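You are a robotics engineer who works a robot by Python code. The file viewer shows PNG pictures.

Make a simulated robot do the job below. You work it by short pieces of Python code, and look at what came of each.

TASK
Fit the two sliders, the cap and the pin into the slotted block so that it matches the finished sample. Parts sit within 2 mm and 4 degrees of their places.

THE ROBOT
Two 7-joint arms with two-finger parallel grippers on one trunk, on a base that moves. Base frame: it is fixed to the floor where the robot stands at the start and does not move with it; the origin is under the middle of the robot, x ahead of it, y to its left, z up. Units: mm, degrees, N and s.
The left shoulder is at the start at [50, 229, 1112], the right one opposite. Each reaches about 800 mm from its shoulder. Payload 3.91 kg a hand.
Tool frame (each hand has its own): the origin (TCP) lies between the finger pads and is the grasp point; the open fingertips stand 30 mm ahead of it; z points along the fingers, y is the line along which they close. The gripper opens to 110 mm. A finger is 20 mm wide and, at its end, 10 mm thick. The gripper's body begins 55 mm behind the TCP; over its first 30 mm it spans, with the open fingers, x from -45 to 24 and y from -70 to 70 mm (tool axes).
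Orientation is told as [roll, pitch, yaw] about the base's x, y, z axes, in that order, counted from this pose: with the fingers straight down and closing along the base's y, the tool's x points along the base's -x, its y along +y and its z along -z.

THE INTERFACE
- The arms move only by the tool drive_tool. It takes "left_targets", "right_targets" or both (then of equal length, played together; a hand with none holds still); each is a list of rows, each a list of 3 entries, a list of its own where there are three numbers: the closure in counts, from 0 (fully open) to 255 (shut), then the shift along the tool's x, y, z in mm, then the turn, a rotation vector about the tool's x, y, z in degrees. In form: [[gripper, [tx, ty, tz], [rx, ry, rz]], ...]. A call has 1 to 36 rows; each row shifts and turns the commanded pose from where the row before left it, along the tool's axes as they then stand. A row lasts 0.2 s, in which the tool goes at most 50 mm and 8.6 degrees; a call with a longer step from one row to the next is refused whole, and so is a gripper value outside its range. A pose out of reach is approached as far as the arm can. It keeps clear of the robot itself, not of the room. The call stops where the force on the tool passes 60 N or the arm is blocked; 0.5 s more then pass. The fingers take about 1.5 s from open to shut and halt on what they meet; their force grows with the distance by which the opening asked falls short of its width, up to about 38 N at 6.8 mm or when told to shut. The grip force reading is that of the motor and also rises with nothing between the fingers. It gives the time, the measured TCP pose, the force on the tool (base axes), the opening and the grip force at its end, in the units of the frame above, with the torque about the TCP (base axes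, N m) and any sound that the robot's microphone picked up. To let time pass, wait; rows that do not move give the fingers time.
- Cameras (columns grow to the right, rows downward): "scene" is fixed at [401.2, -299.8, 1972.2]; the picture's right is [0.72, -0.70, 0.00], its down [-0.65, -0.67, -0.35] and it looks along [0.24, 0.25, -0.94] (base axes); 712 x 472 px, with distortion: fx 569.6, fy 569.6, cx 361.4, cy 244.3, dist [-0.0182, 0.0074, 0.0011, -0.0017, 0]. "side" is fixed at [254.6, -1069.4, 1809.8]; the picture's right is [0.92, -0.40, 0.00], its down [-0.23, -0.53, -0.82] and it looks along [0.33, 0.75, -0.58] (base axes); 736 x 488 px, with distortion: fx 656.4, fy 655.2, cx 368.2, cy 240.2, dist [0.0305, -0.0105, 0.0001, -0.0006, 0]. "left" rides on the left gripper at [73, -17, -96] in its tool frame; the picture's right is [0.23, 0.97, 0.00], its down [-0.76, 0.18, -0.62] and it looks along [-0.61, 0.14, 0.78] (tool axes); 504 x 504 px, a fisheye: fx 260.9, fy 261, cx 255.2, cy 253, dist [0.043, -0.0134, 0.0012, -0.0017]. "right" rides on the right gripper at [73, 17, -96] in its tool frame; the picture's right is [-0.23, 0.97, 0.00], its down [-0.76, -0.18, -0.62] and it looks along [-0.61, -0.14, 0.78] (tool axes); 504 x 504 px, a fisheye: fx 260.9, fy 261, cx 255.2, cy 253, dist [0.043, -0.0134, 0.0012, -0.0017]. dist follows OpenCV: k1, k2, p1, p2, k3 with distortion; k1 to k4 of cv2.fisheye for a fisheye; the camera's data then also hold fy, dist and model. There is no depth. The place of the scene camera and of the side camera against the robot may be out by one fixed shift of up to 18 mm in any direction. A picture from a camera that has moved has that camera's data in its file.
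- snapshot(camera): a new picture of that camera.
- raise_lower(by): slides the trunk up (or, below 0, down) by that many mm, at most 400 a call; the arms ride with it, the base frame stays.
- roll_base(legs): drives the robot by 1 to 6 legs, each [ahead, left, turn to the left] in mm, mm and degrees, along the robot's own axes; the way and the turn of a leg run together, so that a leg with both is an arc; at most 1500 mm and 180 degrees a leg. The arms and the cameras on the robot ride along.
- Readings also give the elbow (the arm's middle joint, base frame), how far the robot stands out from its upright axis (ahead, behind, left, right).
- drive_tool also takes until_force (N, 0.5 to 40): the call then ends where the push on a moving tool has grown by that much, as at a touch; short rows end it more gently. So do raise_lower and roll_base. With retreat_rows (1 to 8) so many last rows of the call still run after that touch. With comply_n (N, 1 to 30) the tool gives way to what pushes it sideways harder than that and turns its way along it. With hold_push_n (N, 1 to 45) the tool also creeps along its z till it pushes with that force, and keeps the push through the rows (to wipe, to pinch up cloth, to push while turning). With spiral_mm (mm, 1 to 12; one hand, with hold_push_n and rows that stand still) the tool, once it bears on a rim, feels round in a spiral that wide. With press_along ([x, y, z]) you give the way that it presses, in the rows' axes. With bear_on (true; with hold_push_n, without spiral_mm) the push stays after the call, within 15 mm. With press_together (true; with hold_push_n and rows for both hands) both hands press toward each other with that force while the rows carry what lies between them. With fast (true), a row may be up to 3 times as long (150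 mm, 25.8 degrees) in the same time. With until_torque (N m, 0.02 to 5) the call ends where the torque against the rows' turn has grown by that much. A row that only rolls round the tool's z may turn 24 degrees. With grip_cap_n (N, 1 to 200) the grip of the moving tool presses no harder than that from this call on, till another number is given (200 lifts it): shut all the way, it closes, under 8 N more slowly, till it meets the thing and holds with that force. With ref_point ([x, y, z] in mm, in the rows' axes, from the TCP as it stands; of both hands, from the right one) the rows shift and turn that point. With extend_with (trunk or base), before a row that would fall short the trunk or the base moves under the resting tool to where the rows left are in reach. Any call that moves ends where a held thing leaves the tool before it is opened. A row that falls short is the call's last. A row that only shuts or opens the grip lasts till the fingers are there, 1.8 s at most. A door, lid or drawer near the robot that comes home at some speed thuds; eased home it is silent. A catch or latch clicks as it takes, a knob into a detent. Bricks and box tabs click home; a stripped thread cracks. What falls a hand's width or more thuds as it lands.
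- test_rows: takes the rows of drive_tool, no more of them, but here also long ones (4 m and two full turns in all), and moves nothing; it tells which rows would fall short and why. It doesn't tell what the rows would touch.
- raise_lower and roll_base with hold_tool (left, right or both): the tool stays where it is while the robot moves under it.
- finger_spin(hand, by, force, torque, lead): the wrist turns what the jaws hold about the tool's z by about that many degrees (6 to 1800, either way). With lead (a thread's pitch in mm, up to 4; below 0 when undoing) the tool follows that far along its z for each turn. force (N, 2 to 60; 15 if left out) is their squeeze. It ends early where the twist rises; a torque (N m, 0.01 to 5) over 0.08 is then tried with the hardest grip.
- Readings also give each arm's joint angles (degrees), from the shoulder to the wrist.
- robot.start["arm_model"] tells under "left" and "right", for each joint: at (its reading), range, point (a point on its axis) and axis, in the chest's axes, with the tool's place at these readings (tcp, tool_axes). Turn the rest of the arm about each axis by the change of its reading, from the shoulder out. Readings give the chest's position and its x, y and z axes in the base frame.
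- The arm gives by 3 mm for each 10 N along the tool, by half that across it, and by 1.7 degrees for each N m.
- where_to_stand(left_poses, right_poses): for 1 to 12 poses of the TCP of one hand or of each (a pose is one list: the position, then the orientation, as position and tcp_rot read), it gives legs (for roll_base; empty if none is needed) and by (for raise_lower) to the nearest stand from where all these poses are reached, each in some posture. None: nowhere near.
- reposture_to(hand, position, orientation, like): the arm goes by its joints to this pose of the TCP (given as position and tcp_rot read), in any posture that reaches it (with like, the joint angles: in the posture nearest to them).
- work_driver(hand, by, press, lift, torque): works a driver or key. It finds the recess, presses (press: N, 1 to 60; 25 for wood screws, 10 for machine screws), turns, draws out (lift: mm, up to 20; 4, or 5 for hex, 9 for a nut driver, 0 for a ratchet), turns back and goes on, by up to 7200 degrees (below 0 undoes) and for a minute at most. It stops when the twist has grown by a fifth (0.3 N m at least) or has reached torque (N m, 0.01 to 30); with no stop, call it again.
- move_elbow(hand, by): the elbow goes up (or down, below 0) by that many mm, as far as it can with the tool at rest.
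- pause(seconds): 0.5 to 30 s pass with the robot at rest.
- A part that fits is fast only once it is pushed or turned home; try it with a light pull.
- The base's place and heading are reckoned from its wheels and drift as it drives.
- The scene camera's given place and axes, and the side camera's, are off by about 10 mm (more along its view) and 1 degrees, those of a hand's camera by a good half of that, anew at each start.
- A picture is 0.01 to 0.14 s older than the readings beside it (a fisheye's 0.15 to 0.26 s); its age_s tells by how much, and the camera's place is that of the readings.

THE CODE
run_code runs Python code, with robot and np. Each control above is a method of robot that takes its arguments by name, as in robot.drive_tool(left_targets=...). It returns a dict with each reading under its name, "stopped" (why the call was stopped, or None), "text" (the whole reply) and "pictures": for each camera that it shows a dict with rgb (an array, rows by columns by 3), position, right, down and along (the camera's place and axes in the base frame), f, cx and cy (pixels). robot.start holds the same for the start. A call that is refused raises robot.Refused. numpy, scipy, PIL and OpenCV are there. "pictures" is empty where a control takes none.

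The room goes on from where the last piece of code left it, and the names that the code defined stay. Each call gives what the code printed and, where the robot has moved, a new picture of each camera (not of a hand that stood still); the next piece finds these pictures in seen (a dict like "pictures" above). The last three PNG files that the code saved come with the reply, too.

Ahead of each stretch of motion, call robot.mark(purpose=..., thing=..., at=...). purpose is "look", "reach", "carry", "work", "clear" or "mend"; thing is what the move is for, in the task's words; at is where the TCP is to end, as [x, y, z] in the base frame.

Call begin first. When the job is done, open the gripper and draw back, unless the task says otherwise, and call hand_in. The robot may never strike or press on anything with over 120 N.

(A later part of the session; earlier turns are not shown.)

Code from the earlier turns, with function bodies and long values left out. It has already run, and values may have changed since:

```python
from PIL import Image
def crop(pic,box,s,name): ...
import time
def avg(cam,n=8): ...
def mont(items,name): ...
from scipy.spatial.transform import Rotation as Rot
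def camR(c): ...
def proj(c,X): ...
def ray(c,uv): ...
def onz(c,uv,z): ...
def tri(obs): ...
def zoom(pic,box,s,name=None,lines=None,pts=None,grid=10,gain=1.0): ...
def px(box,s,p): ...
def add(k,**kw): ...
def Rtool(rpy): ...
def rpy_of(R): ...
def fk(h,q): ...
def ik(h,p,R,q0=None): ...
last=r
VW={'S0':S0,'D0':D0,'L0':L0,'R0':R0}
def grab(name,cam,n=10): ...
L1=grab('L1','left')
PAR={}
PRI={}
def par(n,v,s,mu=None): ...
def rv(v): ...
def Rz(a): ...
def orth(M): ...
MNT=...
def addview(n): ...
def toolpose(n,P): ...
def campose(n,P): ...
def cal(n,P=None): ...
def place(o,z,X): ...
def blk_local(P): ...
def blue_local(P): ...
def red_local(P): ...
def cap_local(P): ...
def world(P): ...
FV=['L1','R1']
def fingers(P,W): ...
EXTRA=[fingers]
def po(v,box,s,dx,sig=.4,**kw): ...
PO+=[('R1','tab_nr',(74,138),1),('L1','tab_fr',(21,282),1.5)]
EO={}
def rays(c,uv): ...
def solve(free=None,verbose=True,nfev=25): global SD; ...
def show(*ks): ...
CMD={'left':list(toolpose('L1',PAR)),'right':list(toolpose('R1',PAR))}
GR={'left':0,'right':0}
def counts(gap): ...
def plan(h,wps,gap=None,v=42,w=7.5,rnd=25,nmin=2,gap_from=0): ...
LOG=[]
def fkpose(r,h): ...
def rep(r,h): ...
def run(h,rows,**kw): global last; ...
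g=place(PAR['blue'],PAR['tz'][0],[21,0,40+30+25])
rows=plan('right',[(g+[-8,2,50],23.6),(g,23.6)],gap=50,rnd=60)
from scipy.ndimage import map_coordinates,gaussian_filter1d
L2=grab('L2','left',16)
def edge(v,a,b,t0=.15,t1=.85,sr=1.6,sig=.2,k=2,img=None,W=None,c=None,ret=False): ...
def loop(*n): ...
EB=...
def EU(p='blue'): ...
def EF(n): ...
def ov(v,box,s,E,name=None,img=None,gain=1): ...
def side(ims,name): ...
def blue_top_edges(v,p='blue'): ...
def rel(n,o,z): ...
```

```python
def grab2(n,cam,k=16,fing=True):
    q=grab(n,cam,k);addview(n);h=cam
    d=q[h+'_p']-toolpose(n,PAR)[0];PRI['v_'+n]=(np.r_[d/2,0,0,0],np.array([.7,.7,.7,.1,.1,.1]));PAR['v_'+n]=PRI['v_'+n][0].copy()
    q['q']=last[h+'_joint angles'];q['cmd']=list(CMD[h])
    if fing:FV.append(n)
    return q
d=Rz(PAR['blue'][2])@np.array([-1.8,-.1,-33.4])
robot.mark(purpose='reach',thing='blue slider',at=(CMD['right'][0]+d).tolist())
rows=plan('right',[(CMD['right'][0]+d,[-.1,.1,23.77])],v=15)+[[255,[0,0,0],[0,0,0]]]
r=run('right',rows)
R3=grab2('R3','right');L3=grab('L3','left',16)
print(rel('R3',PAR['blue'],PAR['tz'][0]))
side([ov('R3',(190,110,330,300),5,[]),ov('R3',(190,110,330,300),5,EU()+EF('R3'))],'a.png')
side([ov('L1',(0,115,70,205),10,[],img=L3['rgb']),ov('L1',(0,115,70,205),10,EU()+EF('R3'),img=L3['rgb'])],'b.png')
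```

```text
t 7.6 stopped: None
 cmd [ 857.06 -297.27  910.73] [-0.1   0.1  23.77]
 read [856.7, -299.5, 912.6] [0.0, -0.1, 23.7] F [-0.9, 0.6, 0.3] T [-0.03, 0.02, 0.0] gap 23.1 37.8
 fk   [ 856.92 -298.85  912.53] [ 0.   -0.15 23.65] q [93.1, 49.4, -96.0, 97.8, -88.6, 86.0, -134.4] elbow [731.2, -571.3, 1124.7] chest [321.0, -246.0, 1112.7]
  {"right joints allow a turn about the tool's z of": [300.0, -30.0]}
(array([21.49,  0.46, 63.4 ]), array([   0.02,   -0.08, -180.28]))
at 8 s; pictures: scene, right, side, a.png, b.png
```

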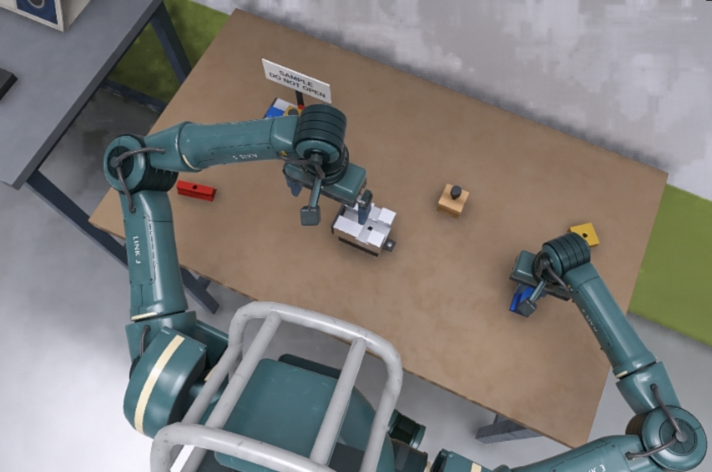

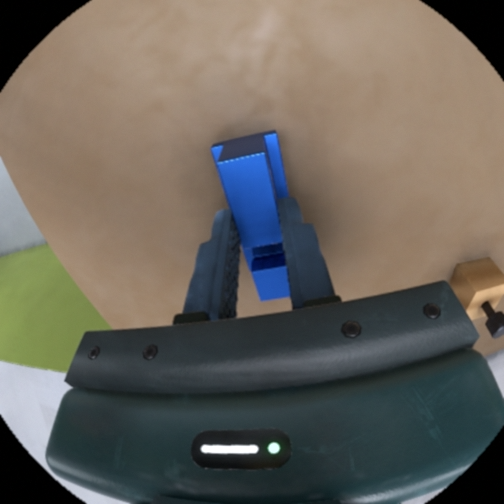

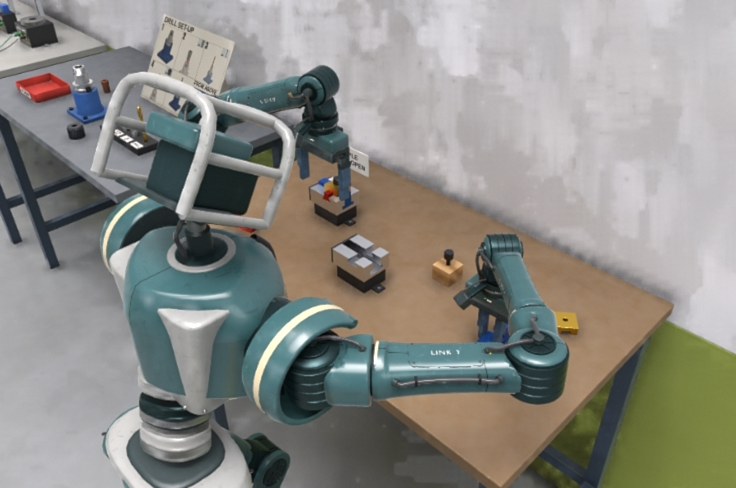

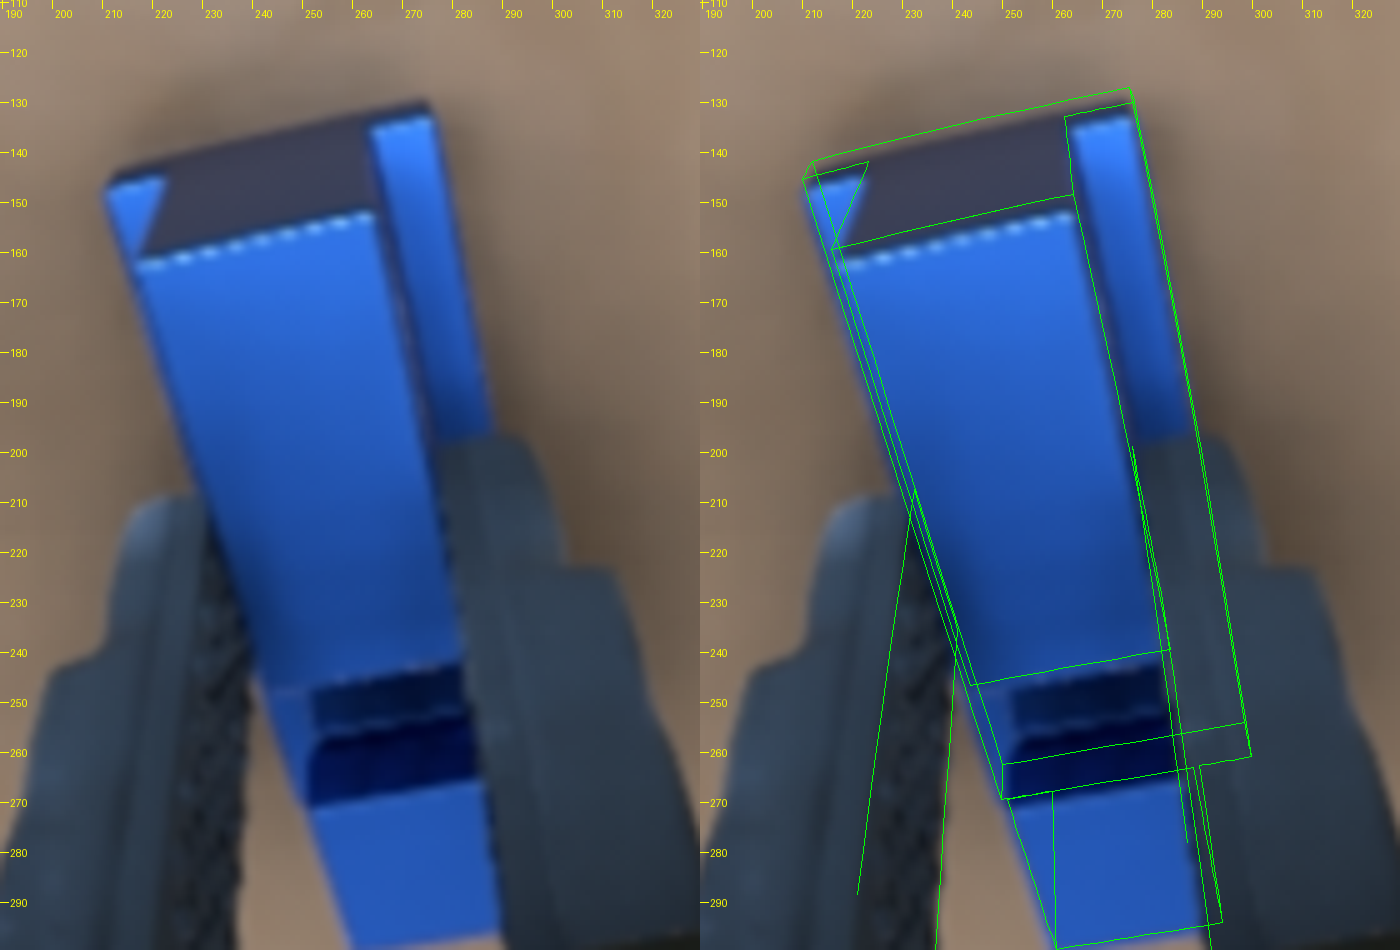

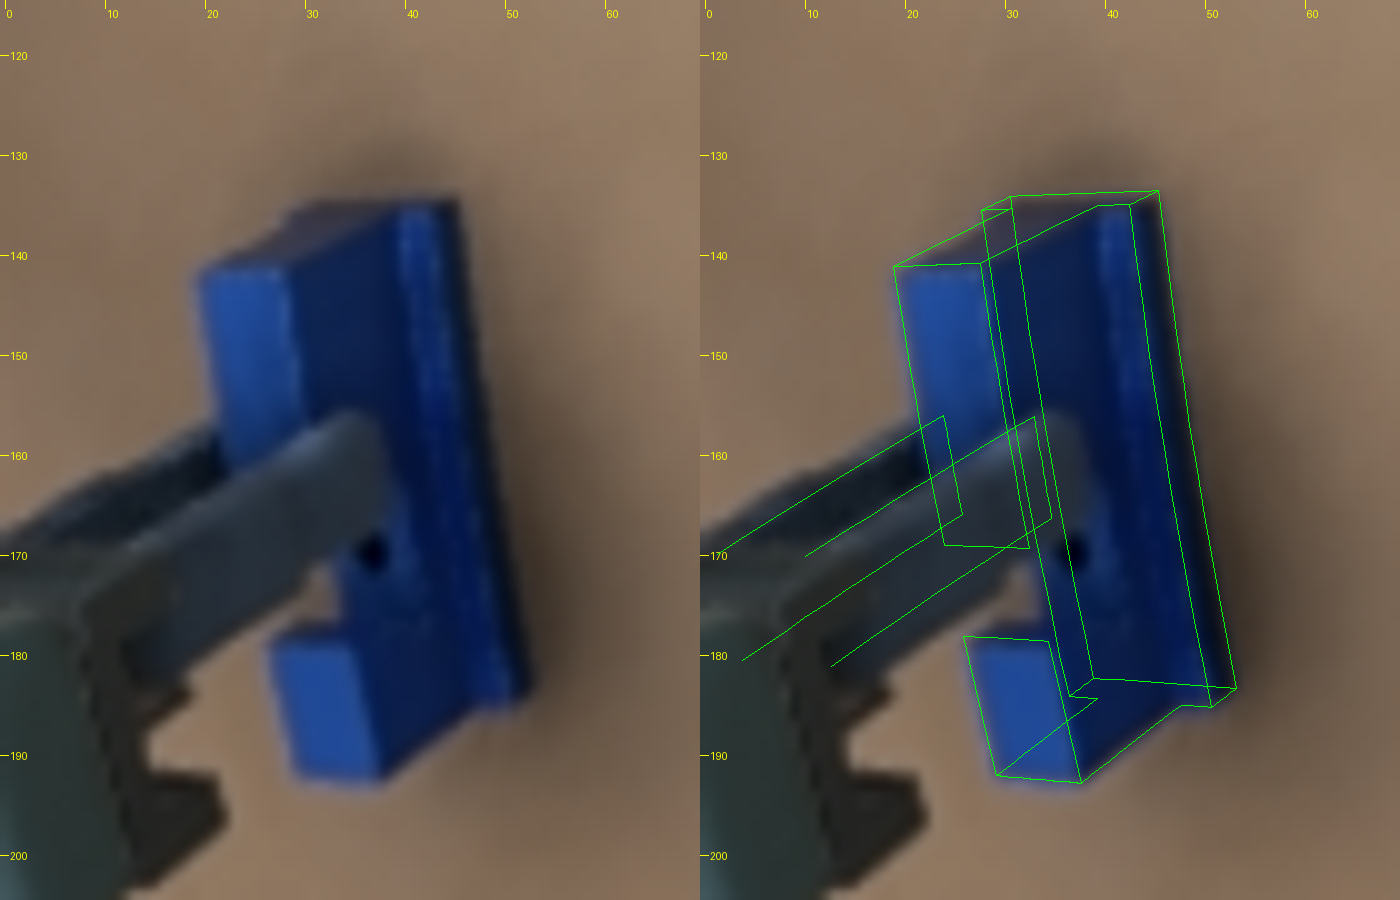

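```python
def blue_held_edges(v,p='blue',sr=1.6):
    kw=dict(sr=sr,W=world(PAR),c=cal(v))
    for a,b in(('t_near_l','t_near_r'),('t_far_l','t_far_r'),('b_near_l','b_near_r'),('t_n2_l','t_n2_r'),('f_near_l','s_near_l')):edge(v,f'{p}_{a}',f'{p}_{b}',.25,.85,**kw)
    edge(v,f'{p}_t_n1_l',f'{p}_t_n1_r',.15,.7,**kw)
    kw['sr']=1.6
    edge(v,f'{p}_t_near_l',f'{p}_t_n1_l',.05,.4,**kw);edge(v,f'{p}_f_near_l',f'{p}_f_far_l',.05,.35,**kw);edge(v,f'{p}_f_near_r',f'{p}_f_far_r',.02,.2,**kw);edge(v,f'{p}_t_n2_r',f'{p}_t_far_r',.3,.9,**kw)
blue_held_edges('R3',sr=4);solve(['v_R3'],False);blue_held_edges('R3')
par('blke',[20,8.8,15.5,38],3) # half foot slot, foot slot height, half groove floor, block thickness
def blk_extra(P,W):
    Wd,Lo,Ls,s,g,H,sd,gd=P['blkd'];f,fh,gf,T=P['blke'];d={}
    for a,k in(('n',-1),('f',1)):
        d[f'sl_b{a}']=(k*f,-Lo,-sd);d[f'sl_f{a}']=(k*f,-Lo,fh-sd);d[f'sl_s{a}']=(k*s,-Lo,fh-sd);d[f'sl_e{a}']=(k*s,Ls,-sd);d[f'sl_se{a}']=(k*s,Ls,fh-sd)
        d[f'gr_{a}1']=(k*Wd,gf,-gd);d[f'gr_{a}2']=(k*Wd,-gf,-gd);d[f'gr_{a}i1']=(k*s,gf,-gd);d[f'gr_{a}i2']=(k*s,-gf,-gd);d[f'bb_{a}o']=(k*Wd,-Lo,-T);d[f'bb_{a}s']=(k*Wd,Ls,-T)
    d['ped4']=(P['ped'][0],P['ped'][2],-H)
    W.update(zip(d,place(P['blk'],P['tz'][0]+H,list(d.values()))))
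EXTRA.append(blk_extra)
ES=[('blk_ni_open','sl_sn'),('sl_sn','sl_fn'),('sl_fn','sl_bn'),('sl_bn','sl_bf'),('sl_bf','sl_ff'),('sl_ff','sl_sf'),('sl_sf','blk_fi_open'),('sl_en','sl_ef'),('blk_near_g1','gr_n1'),('gr_n1','gr_n2'),('gr_n2','blk_near_g2'),('gr_f1','gr_f2'),('gr_fi1','gr_fi2'),('gr_ni1','gr_ni2'),('bb_no','bb_ns'),('bb_no','bb_fo'),('blk_ped','blk_ped2'),('blk_ped','blk_ped3')]
edge('D0','sl_bn','sl_bf',.2,.8,sig=.25);edge('R1','sl_bn','sl_bf',.15,.7,sig=.25);edge('L1','sl_bn','sl_bf',.35,.55,k=1,sig=.25);edge('R1','sl_en','sl_ef',.65,.85,k=1,sig=.3);edge('S0','sl_en','sl_ef',.55,.85,k=1,sig=.3)
edge('L1','gr_f1','gr_f2',.3,.7,sig=.25);edge('S0','gr_f1','gr_f2',.3,.7,sig=.25);edge('R1','gr_f1','gr_f2',.15,.45,k=1,sig=.25);edge('D0','gr_n1','gr_n2',.2,.8,sig=.3);edge('L1','gr_n1','gr_n2',.3,.7,sig=.3)
for v in('D0','S0','L1','R1','L0'):edge(v,'blk_ped','blk_ped2',sig=.25);edge(v,'bb_no','bb_ns',.25,.7,sr=2,sig=.25)
edge('D0','blk_ped','blk_ped3',.05,.3,k=1,sig=.25);edge('D0','bb_no','bb_fo',sig=.25)
solve();show('m_right','tz','blk','blkd','blke','blue','blued','v_R3');print(rel('R2',PAR['blue'],PAR['tz'][0]),rel('R3',PAR['blue'],PAR['tz'][0]))
side([ov('D0',(322,225,397,300),11,EB+ES),ov('R1',(378,155,463,235),10,EB+ES)],'a.png')
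```

```text
no edge D0 sl_bn sl_bf
D0 pts rms 0.22 []
D0 edges rms 0.14 []
D1 pts rms 0.39 []
L0 pts rms 0.29 []
L0 edges rms 0.07 []
L1 pts rms 0.36 []
L1 edges rms 0.13 []
R0 pts rms 0.21 []
R1 pts rms 0.29 []
R1 edges rms 0.19 [('sl_bn', 'sl_bf', [0.7])]
R2 pts rms 0.27 []
R2 edges rms 0.17 []
R3 edges rms 0.19 [('blue_f_near_r', 'blue_f_far_r', [-0.6, -0.0])]
S0 pts rms 0.22 []
S0 edges rms 0.14 []
S1 pts rms 0.29 []
m_right [ 1.35 -1.74  1.01  0.24 -0.31  0.44] +- [0.37 0.26 0.67 0.2  0.21 0.08]
tz [848.29] +- [0.9]
blk [720.89   9.86  21.23] +- [0.57 0.59 0.11]
blkd [40.16 38.17 62.19 11.85  9.36 78.95 31.54 12.04] +- [0.11 0.14 0.18 0.08 0.08 0.38 0.68 0.34]
blke [20.    8.8  15.5  39.84] +- [3.   3.   3.   0.34]
blue [ 877.42 -290.28  203.76] +- [0.6  0.44 0.12]
blued [61.69 37.57 11.48 19.51  8.94 40.99  8.72 19.19] +- [0.22 0.18 0.06 0.09 0.06 0.37 0.42 1.07]
v_R3 [-1.61 -0.26  0.51 -0.06 -0.07  0.01] +- [0.45 0.45 0.46 0.09 0.09 0.08]
(array([22.79,  0.12, 96.71]), array([   0.15,   -0.09, -180.17])) (array([22.87, -0.14, 63.62]), array([  -0.05,   -0.12, -180.27]))
at 8 s; pictures: a.png
```

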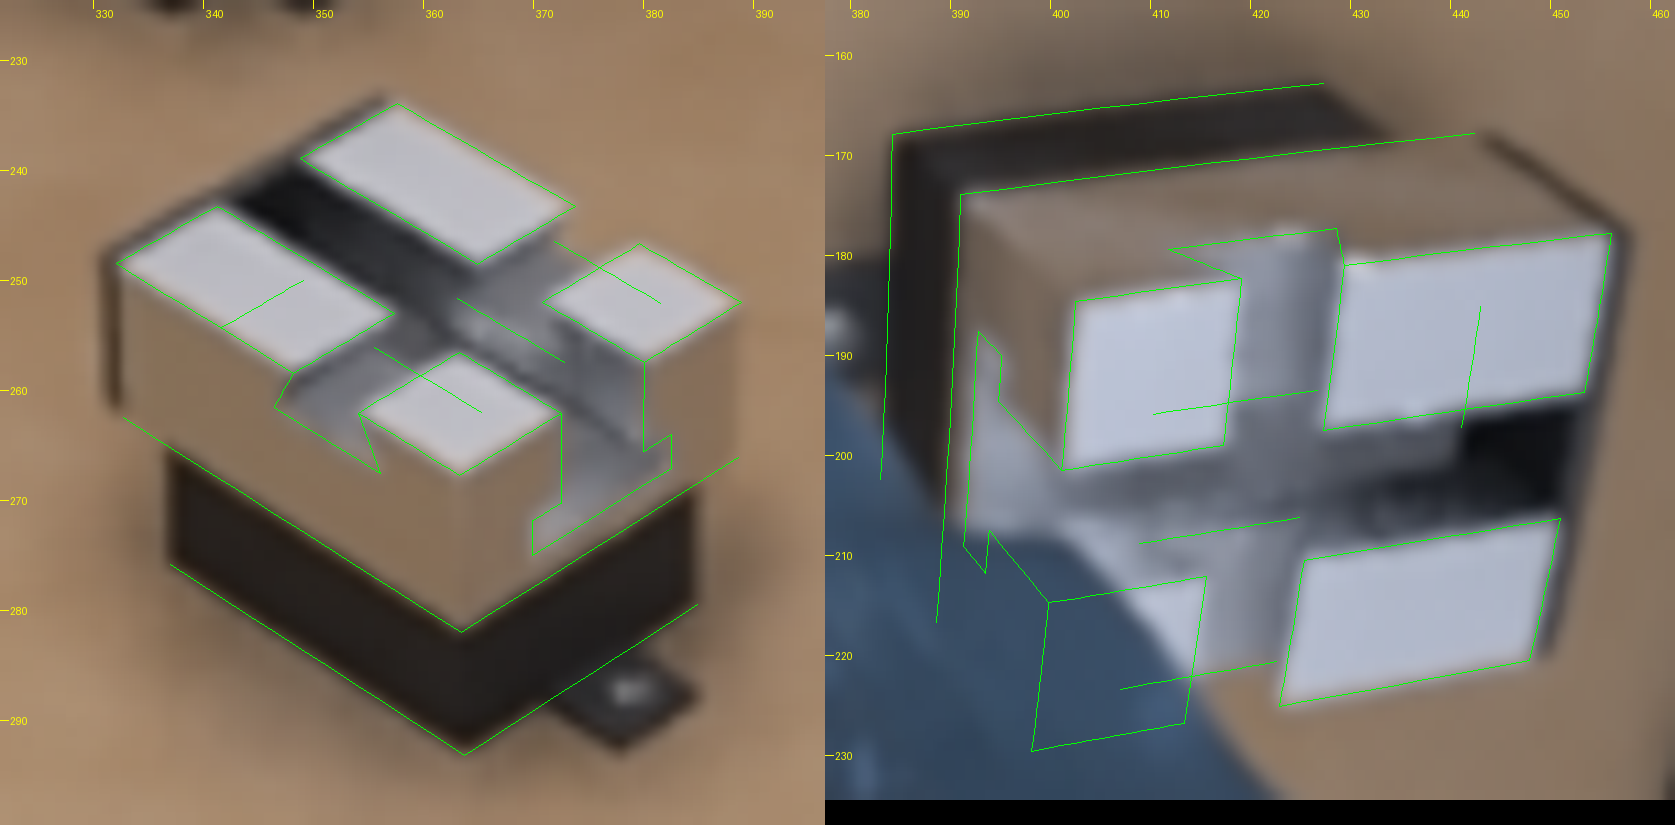

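```python
def B(x,y,z): return place(PAR['blk'],PAR['tz'][0]+PAR['blkd'][5],[x,y,z])
def inB(p): return Rz(PAR['blk'][2]).T@(np.array(p)-B(0,0,0))
off=np.array([.2,-1.6,1.2]);tg=B(0,-99,32.3)-off;yaw=PAR['blk'][2]-90
p0=CMD['right'][0]
rows=plan('right',[(p0+[0,0,40],23.8),(B(0,-135,32.3)-off,yaw),(tg,yaw)],rnd=28)
print(len(rows),robot.test_rows(right_targets=rows)['text'])
robot.mark(purpose='carry',thing='blue slider',at=tg.tolist())
r=run('right',rows)
R4=grab2('R4','right');L4=grab2('L4','left',fing=False);D4=grab('D4','side',3);S4=grab('S4','scene',3)
print(inB(toolpose('R4',PAR)[0]))
```

```text
16 every row is in reach
t 10.3 stopped: stopped in row 12 (right hand): the held thing left the tool; the commanded pose is now the measured one
 cmd [ 789.5 -155.1  959.4] [  0.   -0.3 -48.9]
 read [789.5, -155.1, 959.4] [0.0, -0.3, -48.9] F [-1.1, -0.1, 0.2] T [-0.01, -0.02, -0.01] gap 0.1 27.0
 fk   [ 788.59 -156.58  958.27] [ -0.1   -0.25 -48.81] q [98.6, 26.7, -94.7, 94.0, -82.5, 88.9, -43.3] elbow [756.9, -456.1, 1154.0] chest [321.1, -246.8, 1111.5]
  {"right joints allow a turn about the tool's z of": [220.0, -120.0], 'stopped in row 12 (right hand)': 'the held thing left the tool; the commanded pose is now the measured one'}
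[   4.   -178.89   30.75]
at 10 s; pictures: scene, right, side
```

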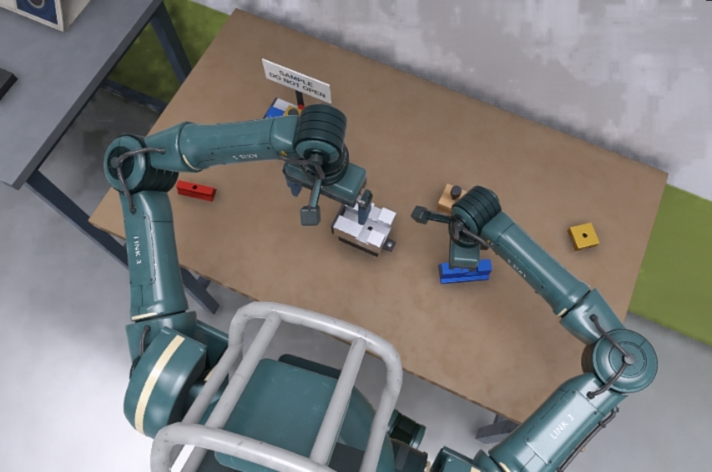

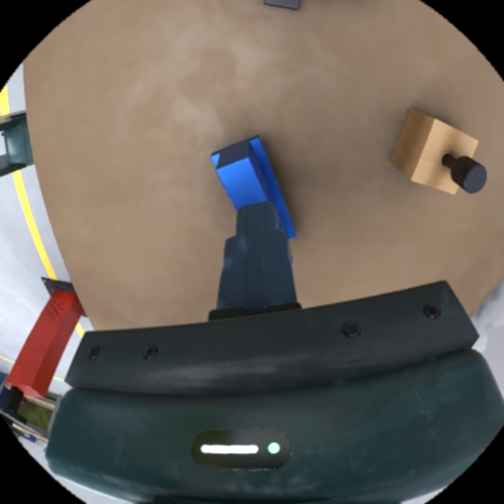

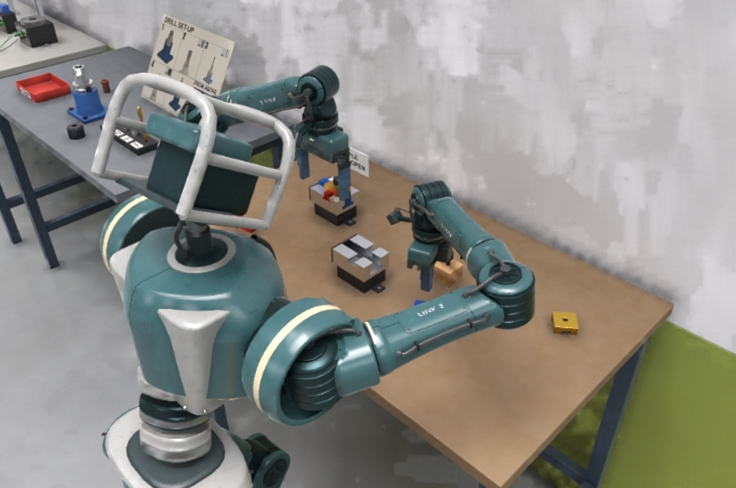

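```python
FV.remove('R4')
INST={}
def inst(name,loc,base,mode):INST[name]=(loc,base,mode)
def instpose(name,P):
    loc,base,mode=INST[name];o=P[name]
    if mode=='table':return np.array([o[0],o[1],P['tz'][0]]),Rz(o[2])
    if mode=='blk':Rb_=Rz(P['blk'][2]);return place(P['blk'],P['tz'][0]+P['blkd'][5],o[:3]),Rb_@Rz(o[5])@rv([o[3],o[4],0])
    pt,Rt=toolpose(mode,P);F=Rt@np.diag([1.,-1,-1]);Ro=F@rv(o[3:]);return pt-Ro@o[:3],Ro   # o[:3]: TCP in the part's frame
def insts(P,W):
    for name,(loc,base,mode) in INST.items():
        d=loc(P);p,R=instpose(name,P);W.update(zip([name+k[len(base):] for k in d],np.array(list(d.values()))@R.T+p))
EXTRA.append(insts)
c=cal('R4');tz=PAR['tz'][0];a_=onz(c,(259,136),tz);b_=onz(c,(213,153),tz);f_=onz(c,(296,236),tz+8.7)
dx=(a_-f_)[:2];dx/=np.linalg.norm(dx);o=(a_+b_)[:2]/2-61.7*dx;par('blue2',[*o,np.degrees(np.arctan2(dx[1],dx[0]))],20);inst('blue2',blue_local,'blue','table');print(PAR['blue2'])
side([ov('R4',(200,125,310,250),6,EU('blue2')),ov('L4',(30,110,130,210),7,EU('blue2'))],'a.png');ov('S4',(425,245,505,295),10,EU('blue2'),'b.png')
ov('R4',(380,100,500,205),8,loop('hold_1','hold_2','hold_3','hold_4'),'c.png')
```

```text
[ 812.33 -185.94  139.84]
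at 10 s; pictures: a.png, b.png, c.png
```

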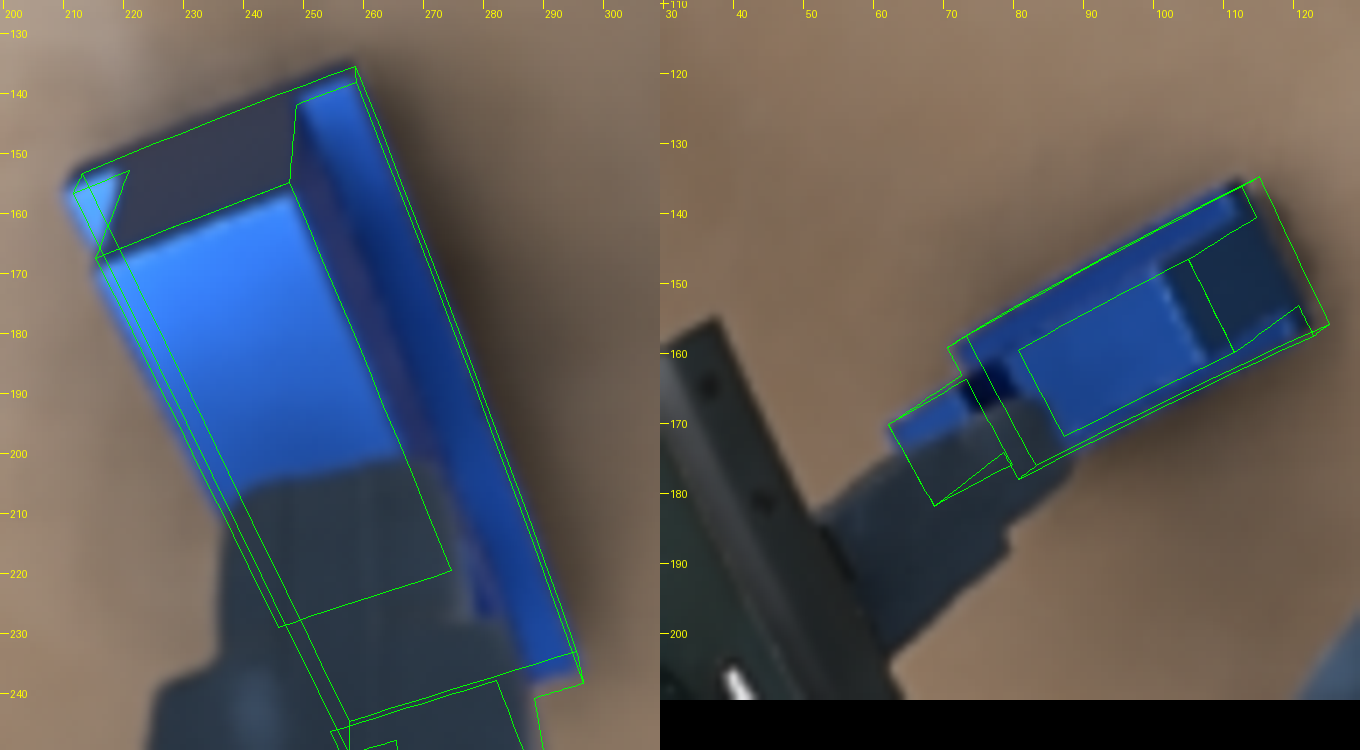

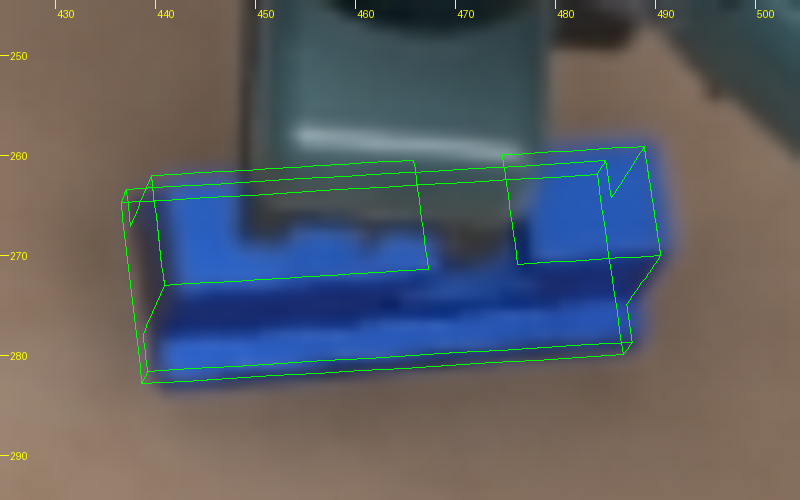

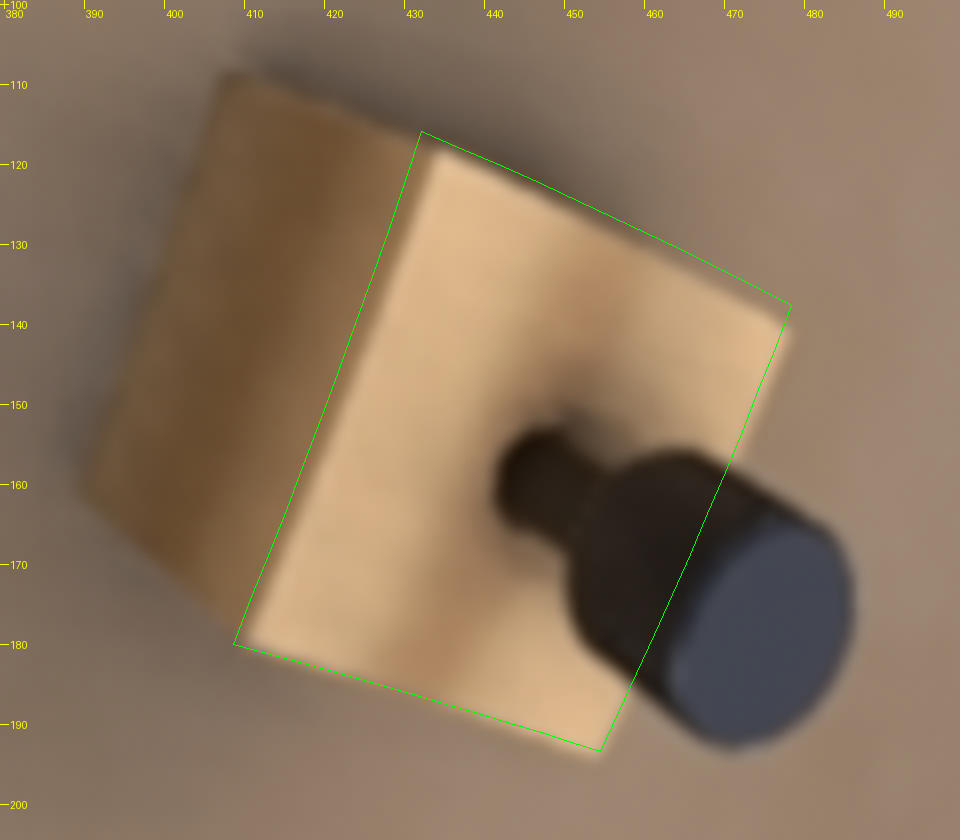

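```python
def align_view(n,ref):
    # start view n at the fitted pose of view ref
    pr,Rr=toolpose(ref,PAR);z=dict(PAR);z['v_'+n]=np.zeros(6);p,R=toolpose(n,z);PAR['v_'+n]=np.r_[pr-p,np.degrees(Rot.from_matrix(Rr@R.T).as_rotvec())]
align_view('L4','L1')
for a,b in EB:edge('L4',a,b,.2,.8,sr=1.5,sig=.25)
po('R4',(200,125,310,250),6,0,blue2_t_near_l=(291,192),blue2_t_near_r=(92,266),blue2_b_near_l=(353,60),blue2_f_near_r=(59,191))
po('L4',(30,110,130,210),7,660,blue2_t_near_r=(1156,264),blue2_t_near_l=(1205,362),blue2_b_near_r=(1238,178))
po('R4',(380,100,500,205),8,0,hold_1=(438,146),hold_2=(243,643),hold_3=(600,763),hold_4=(794,325),pin_top=(762,637))
for k in('L1_n-','L1_f-','L1_n+','L1_f+'):pass
solve(['v_R4','v_L4','blue2','hold','pin'],False)
for a,b in loop('hold_1','hold_2','hold_3','hold_4'):
    if (a,b)!=('hold_3','hold_4'):edge('R4',a,b)
for v,lst in(('R4',[('t_near_l','t_near_r',.15,.85),('b_near_l','b_near_r',.15,.85),('t_near_l','t_n1_l',.1,.6),('t_near_r','t_n1_r',.1,.55),('f_near_l','f_far_l',.1,.8)]),('L4',[('t_near_l','t_near_r',.15,.85),('b_near_l','b_near_r',.15,.85),('f_near_r','f_far_r',.1,.9),('t_far_r','t_n2_r',.1,.8)]),('S4',[('b_near_r','b_far_r',.1,.9),('t_far_l','t_far_r',.2,.8),('t_near_l','t_near_r',.2,.8),('t_far_r','t_n2_r',.2,.8)])):
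    for a,b,t0,t1 in lst:edge(v,'blue2_'+a,'blue2_'+b,t0,t1,sig=.25)
t=time.time();solve();print(time.time()-t);show('m_right','tz','blk','blkd','blue2','blued','v_R4','pin','hold');print(rel('R4',PAR['blue2'],PAR['tz'][0]),toolpose('R4',PAR)[0],toolpose('L4',PAR)[0],toolpose('L1',PAR)[0])
```

```text
no edge R4 blue2_b_near_l blue2_b_near_r
no edge R4 blue2_f_near_l blue2_f_far_l
no edge L4 blue2_t_near_l blue2_t_near_r
D0 pts rms 0.22 []
D0 edges rms 0.14 []
D1 pts rms 0.40 []
L0 pts rms 0.29 []
L0 edges rms 0.07 []
L1 pts rms 0.37 []
L1 edges rms 0.13 []
L4 pts rms 1.32 [('blue2_t_near_r', [2.2, -0.3]), ('blue2_t_near_l', [2.0, -1.0])]
L4 edges rms 0.14 []
R0 pts rms 0.23 []
R1 pts rms 0.32 []
R1 edges rms 0.21 [('sl_bn', 'sl_bf', [0.8])]
R2 pts rms 0.38 []
R2 edges rms 0.16 []
R3 edges rms 0.20 [('blue_f_near_r', 'blue_f_far_r', [-0.6, -0.0])]
R4 pts rms 0.86 [('blue2_b_near_l', [0.3, 2.0]), ('blue2_f_near_r', [2.2, 1.8])]
R4 edges rms 0.18 []
S0 pts rms 0.25 []
S0 edges rms 0.13 []
S1 pts rms 0.28 []
S4 edges rms 0.35 [('blue2_b_near_r', 'blue2_b_far_r', [-0.8])]
1.5608017444610596
m_right [ 1.57 -1.85  1.17  0.4  -0.51  0.48] +- [0.35 0.26 0.66 0.19 0.2  0.08]
tz [848.69] +- [0.82]
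blk [720.79  10.22  21.19] +- [0.47 0.43 0.1 ]
blkd [40.17 38.16 62.2  11.9   9.38 78.71 31.51 11.97] +- [0.1  0.12 0.15 0.07 0.07 0.36 0.68 0.34]
blue2 [ 814.02 -186.95  140.62] +- [0.49 0.41 0.25]
blued [61.72 37.66 11.52 19.54  8.95 41.02  8.63 19.02] +- [0.19 0.15 0.05 0.08 0.06 0.33 0.4  1.06]
v_R4 [ 0.88 -0.32  0.68 -0.1  -0.04  0.26] +- [0.43 0.45 0.48 0.09 0.09 0.09]
pin [897.46 -59.29  74.55] +- [0.74 0.57 0.57]
hold [897.83 -59.39  20.34  24.81  39.35] +- [0.64 0.5  0.25 0.11 0.45]
(array([ 38.01,  -8.7 , 108.58]), array([  -0.07,   -0.39, -189.25])) [ 790.16 -156.11  957.27] [ 637.97   23.48 1140.61] [ 637.94   24.49 1140.64]
at 10 s; pictures: none, as the robot has not moved
```

```python
R5=grab('R5','right',12);L5=grab('L5','left',12);S5=grab('S5','scene',3)
print(R5['position'],R4['position'],np.abs(R5['rgb'].astype(int)-R4['rgb']).max(),np.abs(L5['rgb'].astype(int)-L4['rgb']).max())
side([ov('R4',(200,125,310,250),6,EU('blue2'),img=R5['rgb']),ov('L4',(50,120,130,200),9,EU('blue2'),img=L5['rgb'])],'a.png');ov('S4',(425,245,505,295),10,EU('blue2'),'b.png',img=S5['rgb'])
side([ov('R4',(200,125,310,250),6,[],img=R5['rgb']),ov('L4',(50,120,130,200),9,[],img=L5['rgb'])],'c.png')
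```

```text
[ 753.8  -89.2 1052.2] [ 753.8  -89.2 1052.2] 8 3
at 10 s; pictures: a.png, b.png, c.png
```

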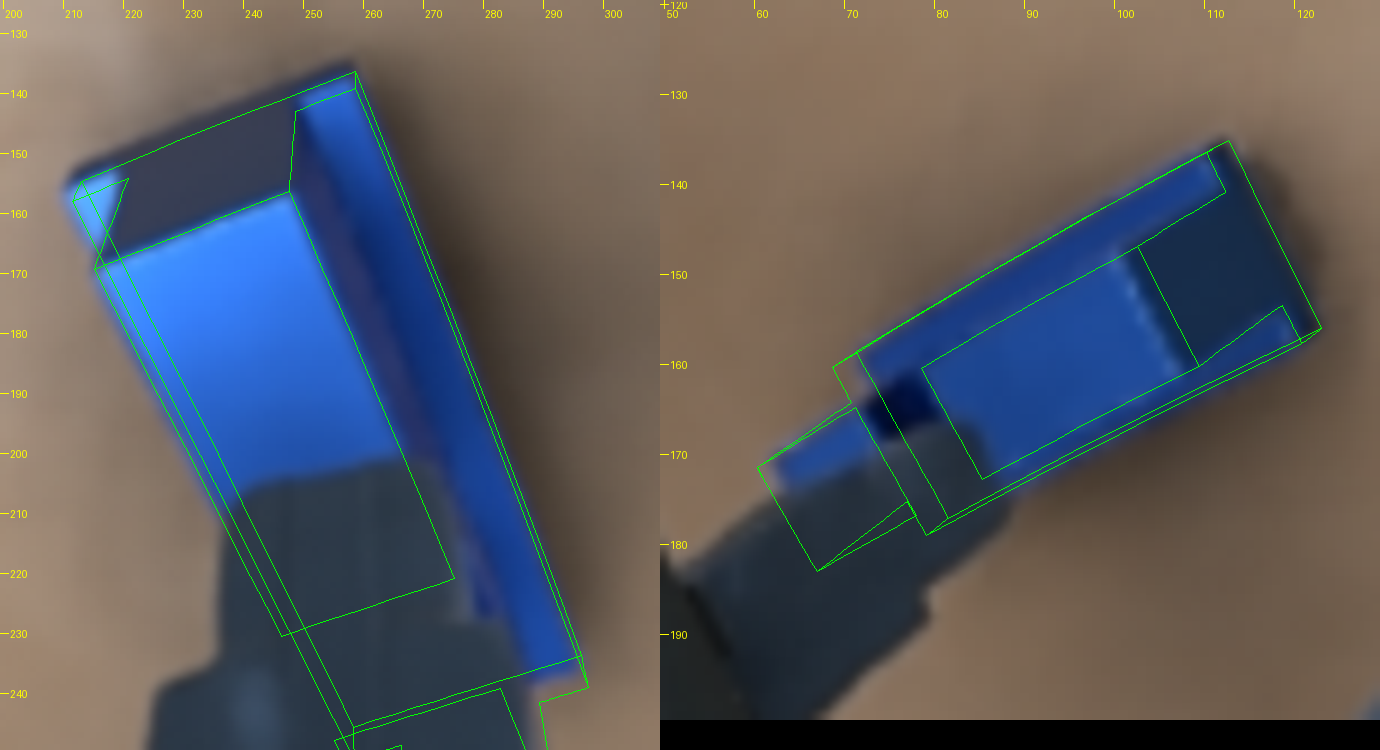

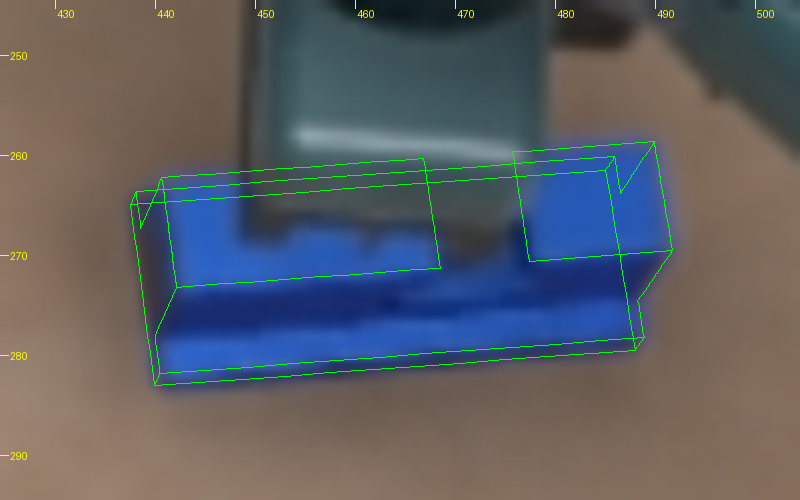

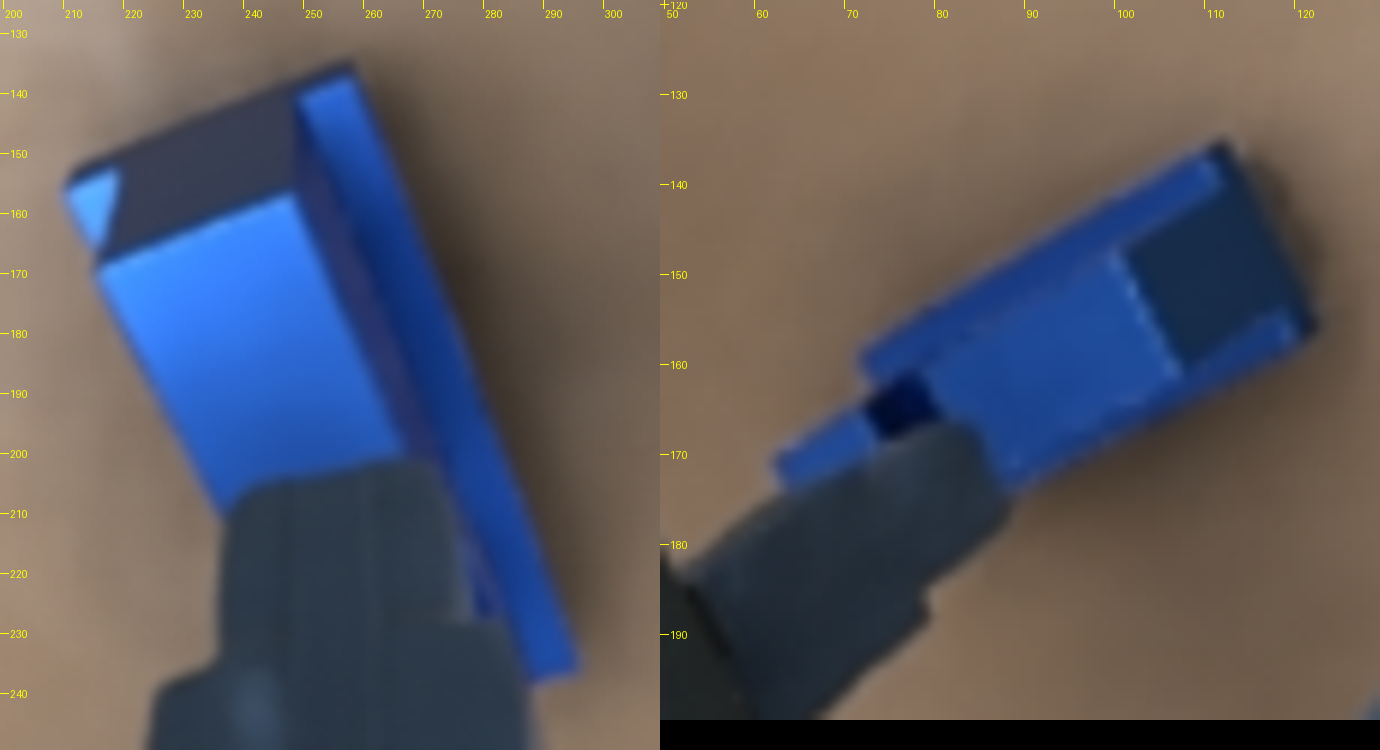

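```python
def drop(pred):
    PO[:]=[o for o in PO if not pred(o[0],o[1])]
    for k in list(EO):
        if pred(k[0],k[1]):del EO[k]
g=place(PAR['blue2'],PAR['tz'][0],[14,0,94])
drop(lambda v,k:k.startswith('blue2'))
robot.mark(purpose='mend',thing='blue slider',at=(g-[0,0,51]).tolist())
rows=plan('right',[(g,-40)],gap=50,v=12,nmin=4)
r=run('right',rows)
R6=grab2('R6','right');L6=grab2('L6','left',fing=False);align_view('L6','L1');S6=grab('S6','scene',3)
side([ov('R6',(190,90,320,270),5,EU('blue2')+EF('R6')),ov('L6',(50,120,130,200),9,EU('blue2'))],'a.png')
```

```text
t 11.7 stopped: None
 cmd [ 803.2  -178.07  942.69] [  0.   0. -40.]
 read [802.7, -178.6, 941.7] [0.0, -0.2, -39.8] F [0.6, -0.3, 0.1] T [0.02, 0.0, 0.01] gap 49.9 0.1
 fk   [ 802.49 -179.28  941.39] [  0.02  -0.18 -39.78] q [96.7, 30.7, -95.3, 95.3, -84.6, 87.7, -55.0] elbow [754.8, -476.1, 1141.6] chest [321.1, -246.9, 1111.5]
  {"right joints allow a turn about the tool's z of": [230.0, -110.0]}
at 12 s; pictures: scene, right, side, a.png
```

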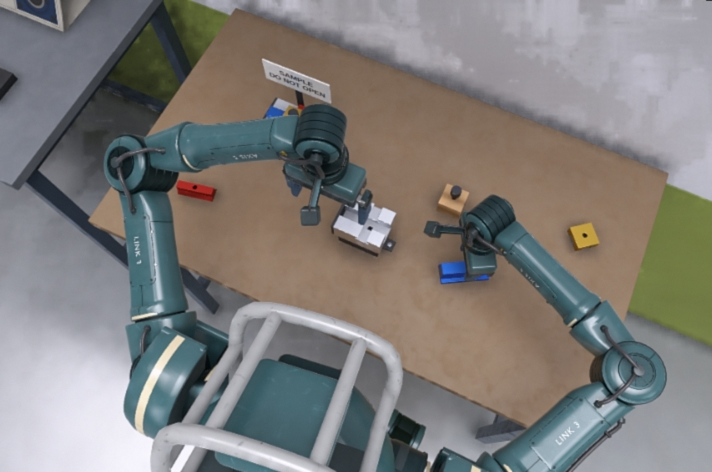

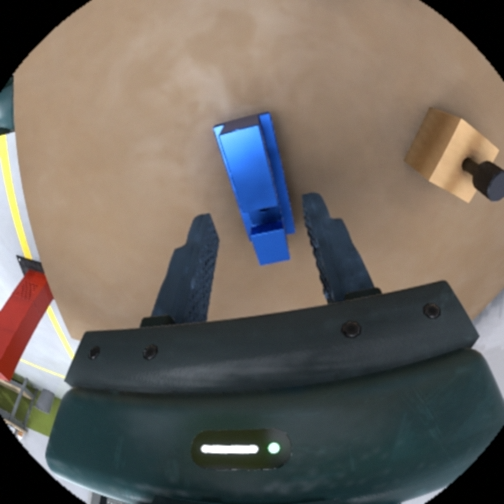

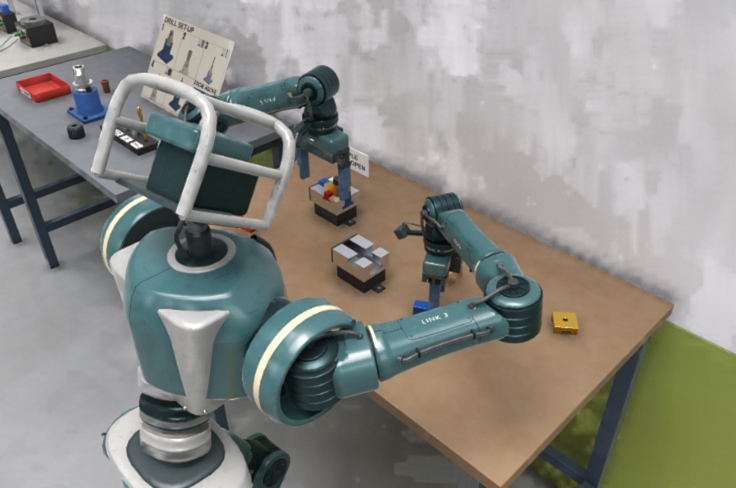

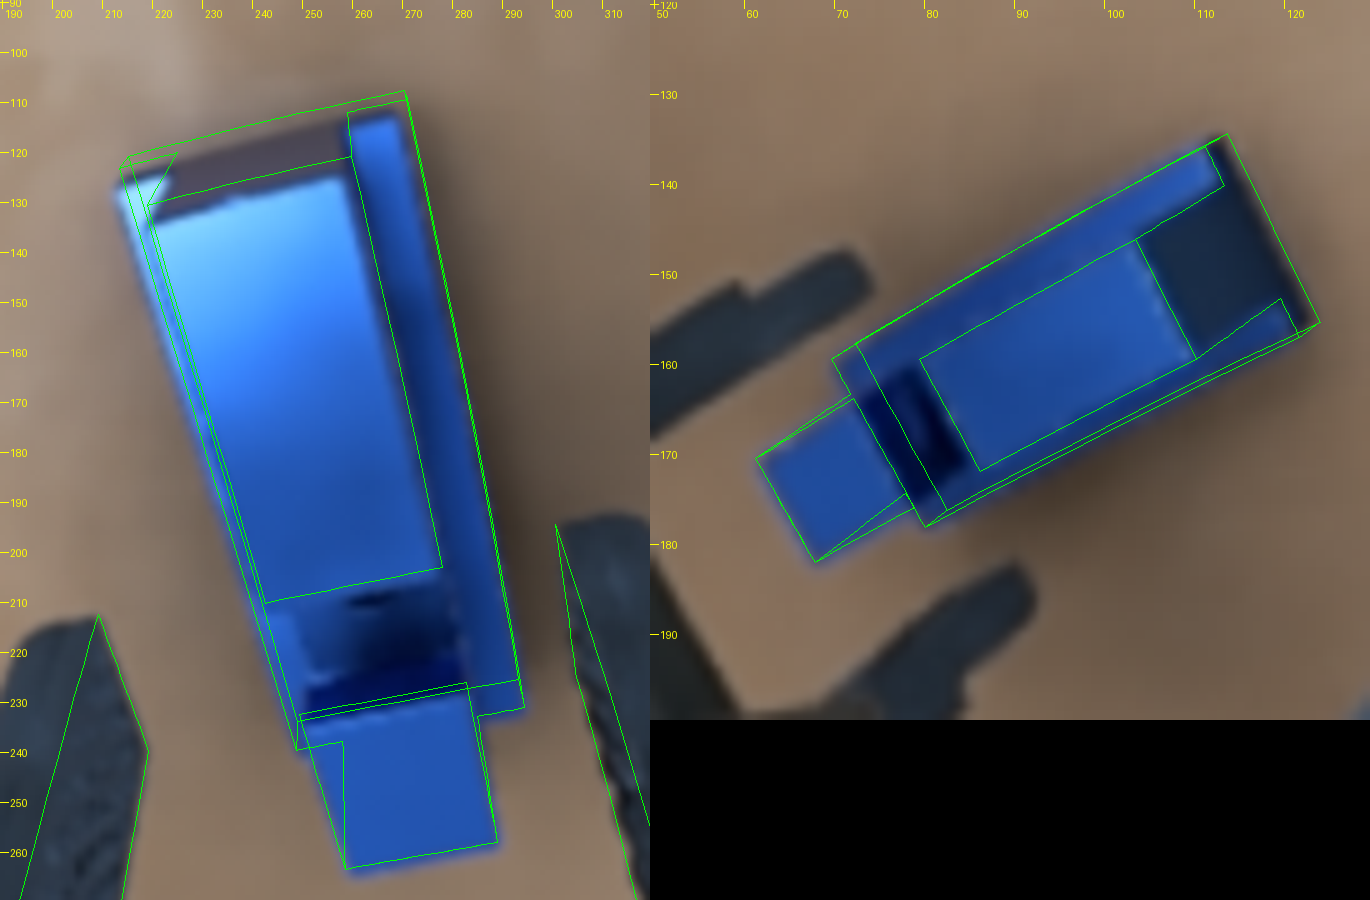

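```python
PRI['v_R4']=(PRI['v_R4'][0],np.array([5,5,5,2,2,2.]))
po('R6',(190,90,320,270),5,0,sig=.6,blue2_t_near_l=(345,174),blue2_t_near_r=(143,228),blue2_t_far_l=(502,848),blue2_t_far_r=(350,879),blue2_f_near_l=(399,116))
for a,b in EB:edge('L6',a,b,.2,.8,sr=1.5,sig=.25)
solve(['v_R6','v_L6','blue2'],False);blue_top_edges('R6','blue2')
for a,b in loop('hold_1','hold_2','hold_3','hold_4'):
    if (a,b)!=('hold_3','hold_4'):edge('R6',a,b,sr=3)
for a,b in(('t_near_l','t_near_r'),('b_near_l','b_near_r'),('f_near_r','f_far_r'),('t_far_r','t_n2_r'),('t_far_l','t_n2_l'),('t_far_l','t_far_r')):edge('L6','blue2_'+a,'blue2_'+b,sig=.25)
solve();show('m_right','tz','blk','blkd','blue2','blued','v_R6','pin','hold');print(rel('R6',PAR['blue2'],PAR['tz'][0]),toolpose('R6',PAR)[0],toolpose('L6',PAR)[0])
```

```text
no edge L6 blue2_t_near_l blue2_t_near_r
no edge L6 blue2_t_far_l blue2_t_far_r
D0 pts rms 0.22 []
D0 edges rms 0.15 []
D1 pts rms 0.39 []
L0 pts rms 0.29 []
L0 edges rms 0.08 []
L1 pts rms 0.36 []
L1 edges rms 0.13 []
L4 edges rms 0.13 []
L6 edges rms 0.11 []
R0 pts rms 0.21 []
R1 pts rms 0.30 []
R1 edges rms 0.20 [('sl_bn', 'sl_bf', [0.7])]
R2 pts rms 0.29 []
R2 edges rms 0.15 []
R3 edges rms 0.22 [('blue_f_near_r', 'blue_f_far_r', [-0.7, -0.1])]
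R4 pts rms 0.23 []
R4 edges rms 0.08 []
R6 pts rms 0.38 []
R6 edges rms 0.17 []
S0 pts rms 0.22 []
S0 edges rms 0.13 []
S1 pts rms 0.30 []
m_right [ 1.39 -1.7   0.85  0.17 -0.34  0.43] +- [0.35 0.25 0.66 0.19 0.2  0.08]
tz [847.99] +- [0.82]
blk [721.16   9.56  21.21] +- [0.46 0.4  0.1 ]
blkd [40.14 38.18 62.21 11.92  9.39 79.15 31.58 12.04] +- [0.09 0.11 0.14 0.06 0.06 0.36 0.67 0.34]
blue2 [ 814.47 -188.16  141.72] +- [0.52 0.43 0.15]
blued [61.63 37.55 11.51 19.57  8.96 41.27  8.89 19.44] +- [0.2  0.16 0.05 0.07 0.05 0.34 0.4  1.06]
v_R6 [-1.05  0.69  1.07  0.01 -0.01 -0.01] +- [0.45 0.44 0.39 0.08 0.09 0.09]
pin [898.42 -58.95  73.95] +- [0.75 0.65 0.64]
hold [898.09 -58.89  21.29  25.11  38.54] +- [0.65 0.51 0.33 0.11 0.47]
(array([15.83,  0.11, 93.13]), array([   0.08,   -0.22, -181.64])) [ 801.97 -178.43  941.12] [ 637.82   23.71 1141.24]
at 12 s; pictures: none, as the robot has not moved
```

```python
d=Rz(PAR['blue2'][2])@np.array([-1.3,-.1,-50.6])
robot.mark(purpose='mend',thing='blue slider',at=(CMD['right'][0]+d).tolist())
rows=plan('right',[(CMD['right'][0]+d,[0,.15,-38.35])],v=18)+[[255,[0,0,0],[0,0,0]]]
r=run('right',rows)
R7=grab2('R7','right');L7=grab2('L7','left',fing=False);align_view('L7','L6')
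print(rel('R7',PAR['blue2'],PAR['tz'][0]))
side([ov('R7',(180,110,330,330),4,EU('blue2')+EF('R7')),ov('L7',(50,120,130,200),9,EU('blue2'))],'a.png')
```

```text
t 13.8 stopped: None
 cmd [ 804.28 -178.79  892.09] [  0.     0.15 -38.35]
 read [803.9, -179.0, 890.1] [0.0, 0.1, -38.5] F [-0.5, 0.9, 1.0] T [0.0, -0.01, 0.01] gap 23.4 38.2
 fk   [ 804.12 -180.31  890.38] [ -0.01   0.24 -38.47] q [91.6, 30.7, -97.7, 94.8, -89.0, 82.9, -56.6] elbow [757.6, -476.3, 1117.0] chest [321.1, -247.0, 1111.5]
  {"right joints allow a turn about the tool's z of": [230.0, -110.0]}
(array([14.19, -1.13, 42.01]), array([  -0.  ,    0.24, -180.29]))
at 14 s; pictures: scene, right, side, a.png
```

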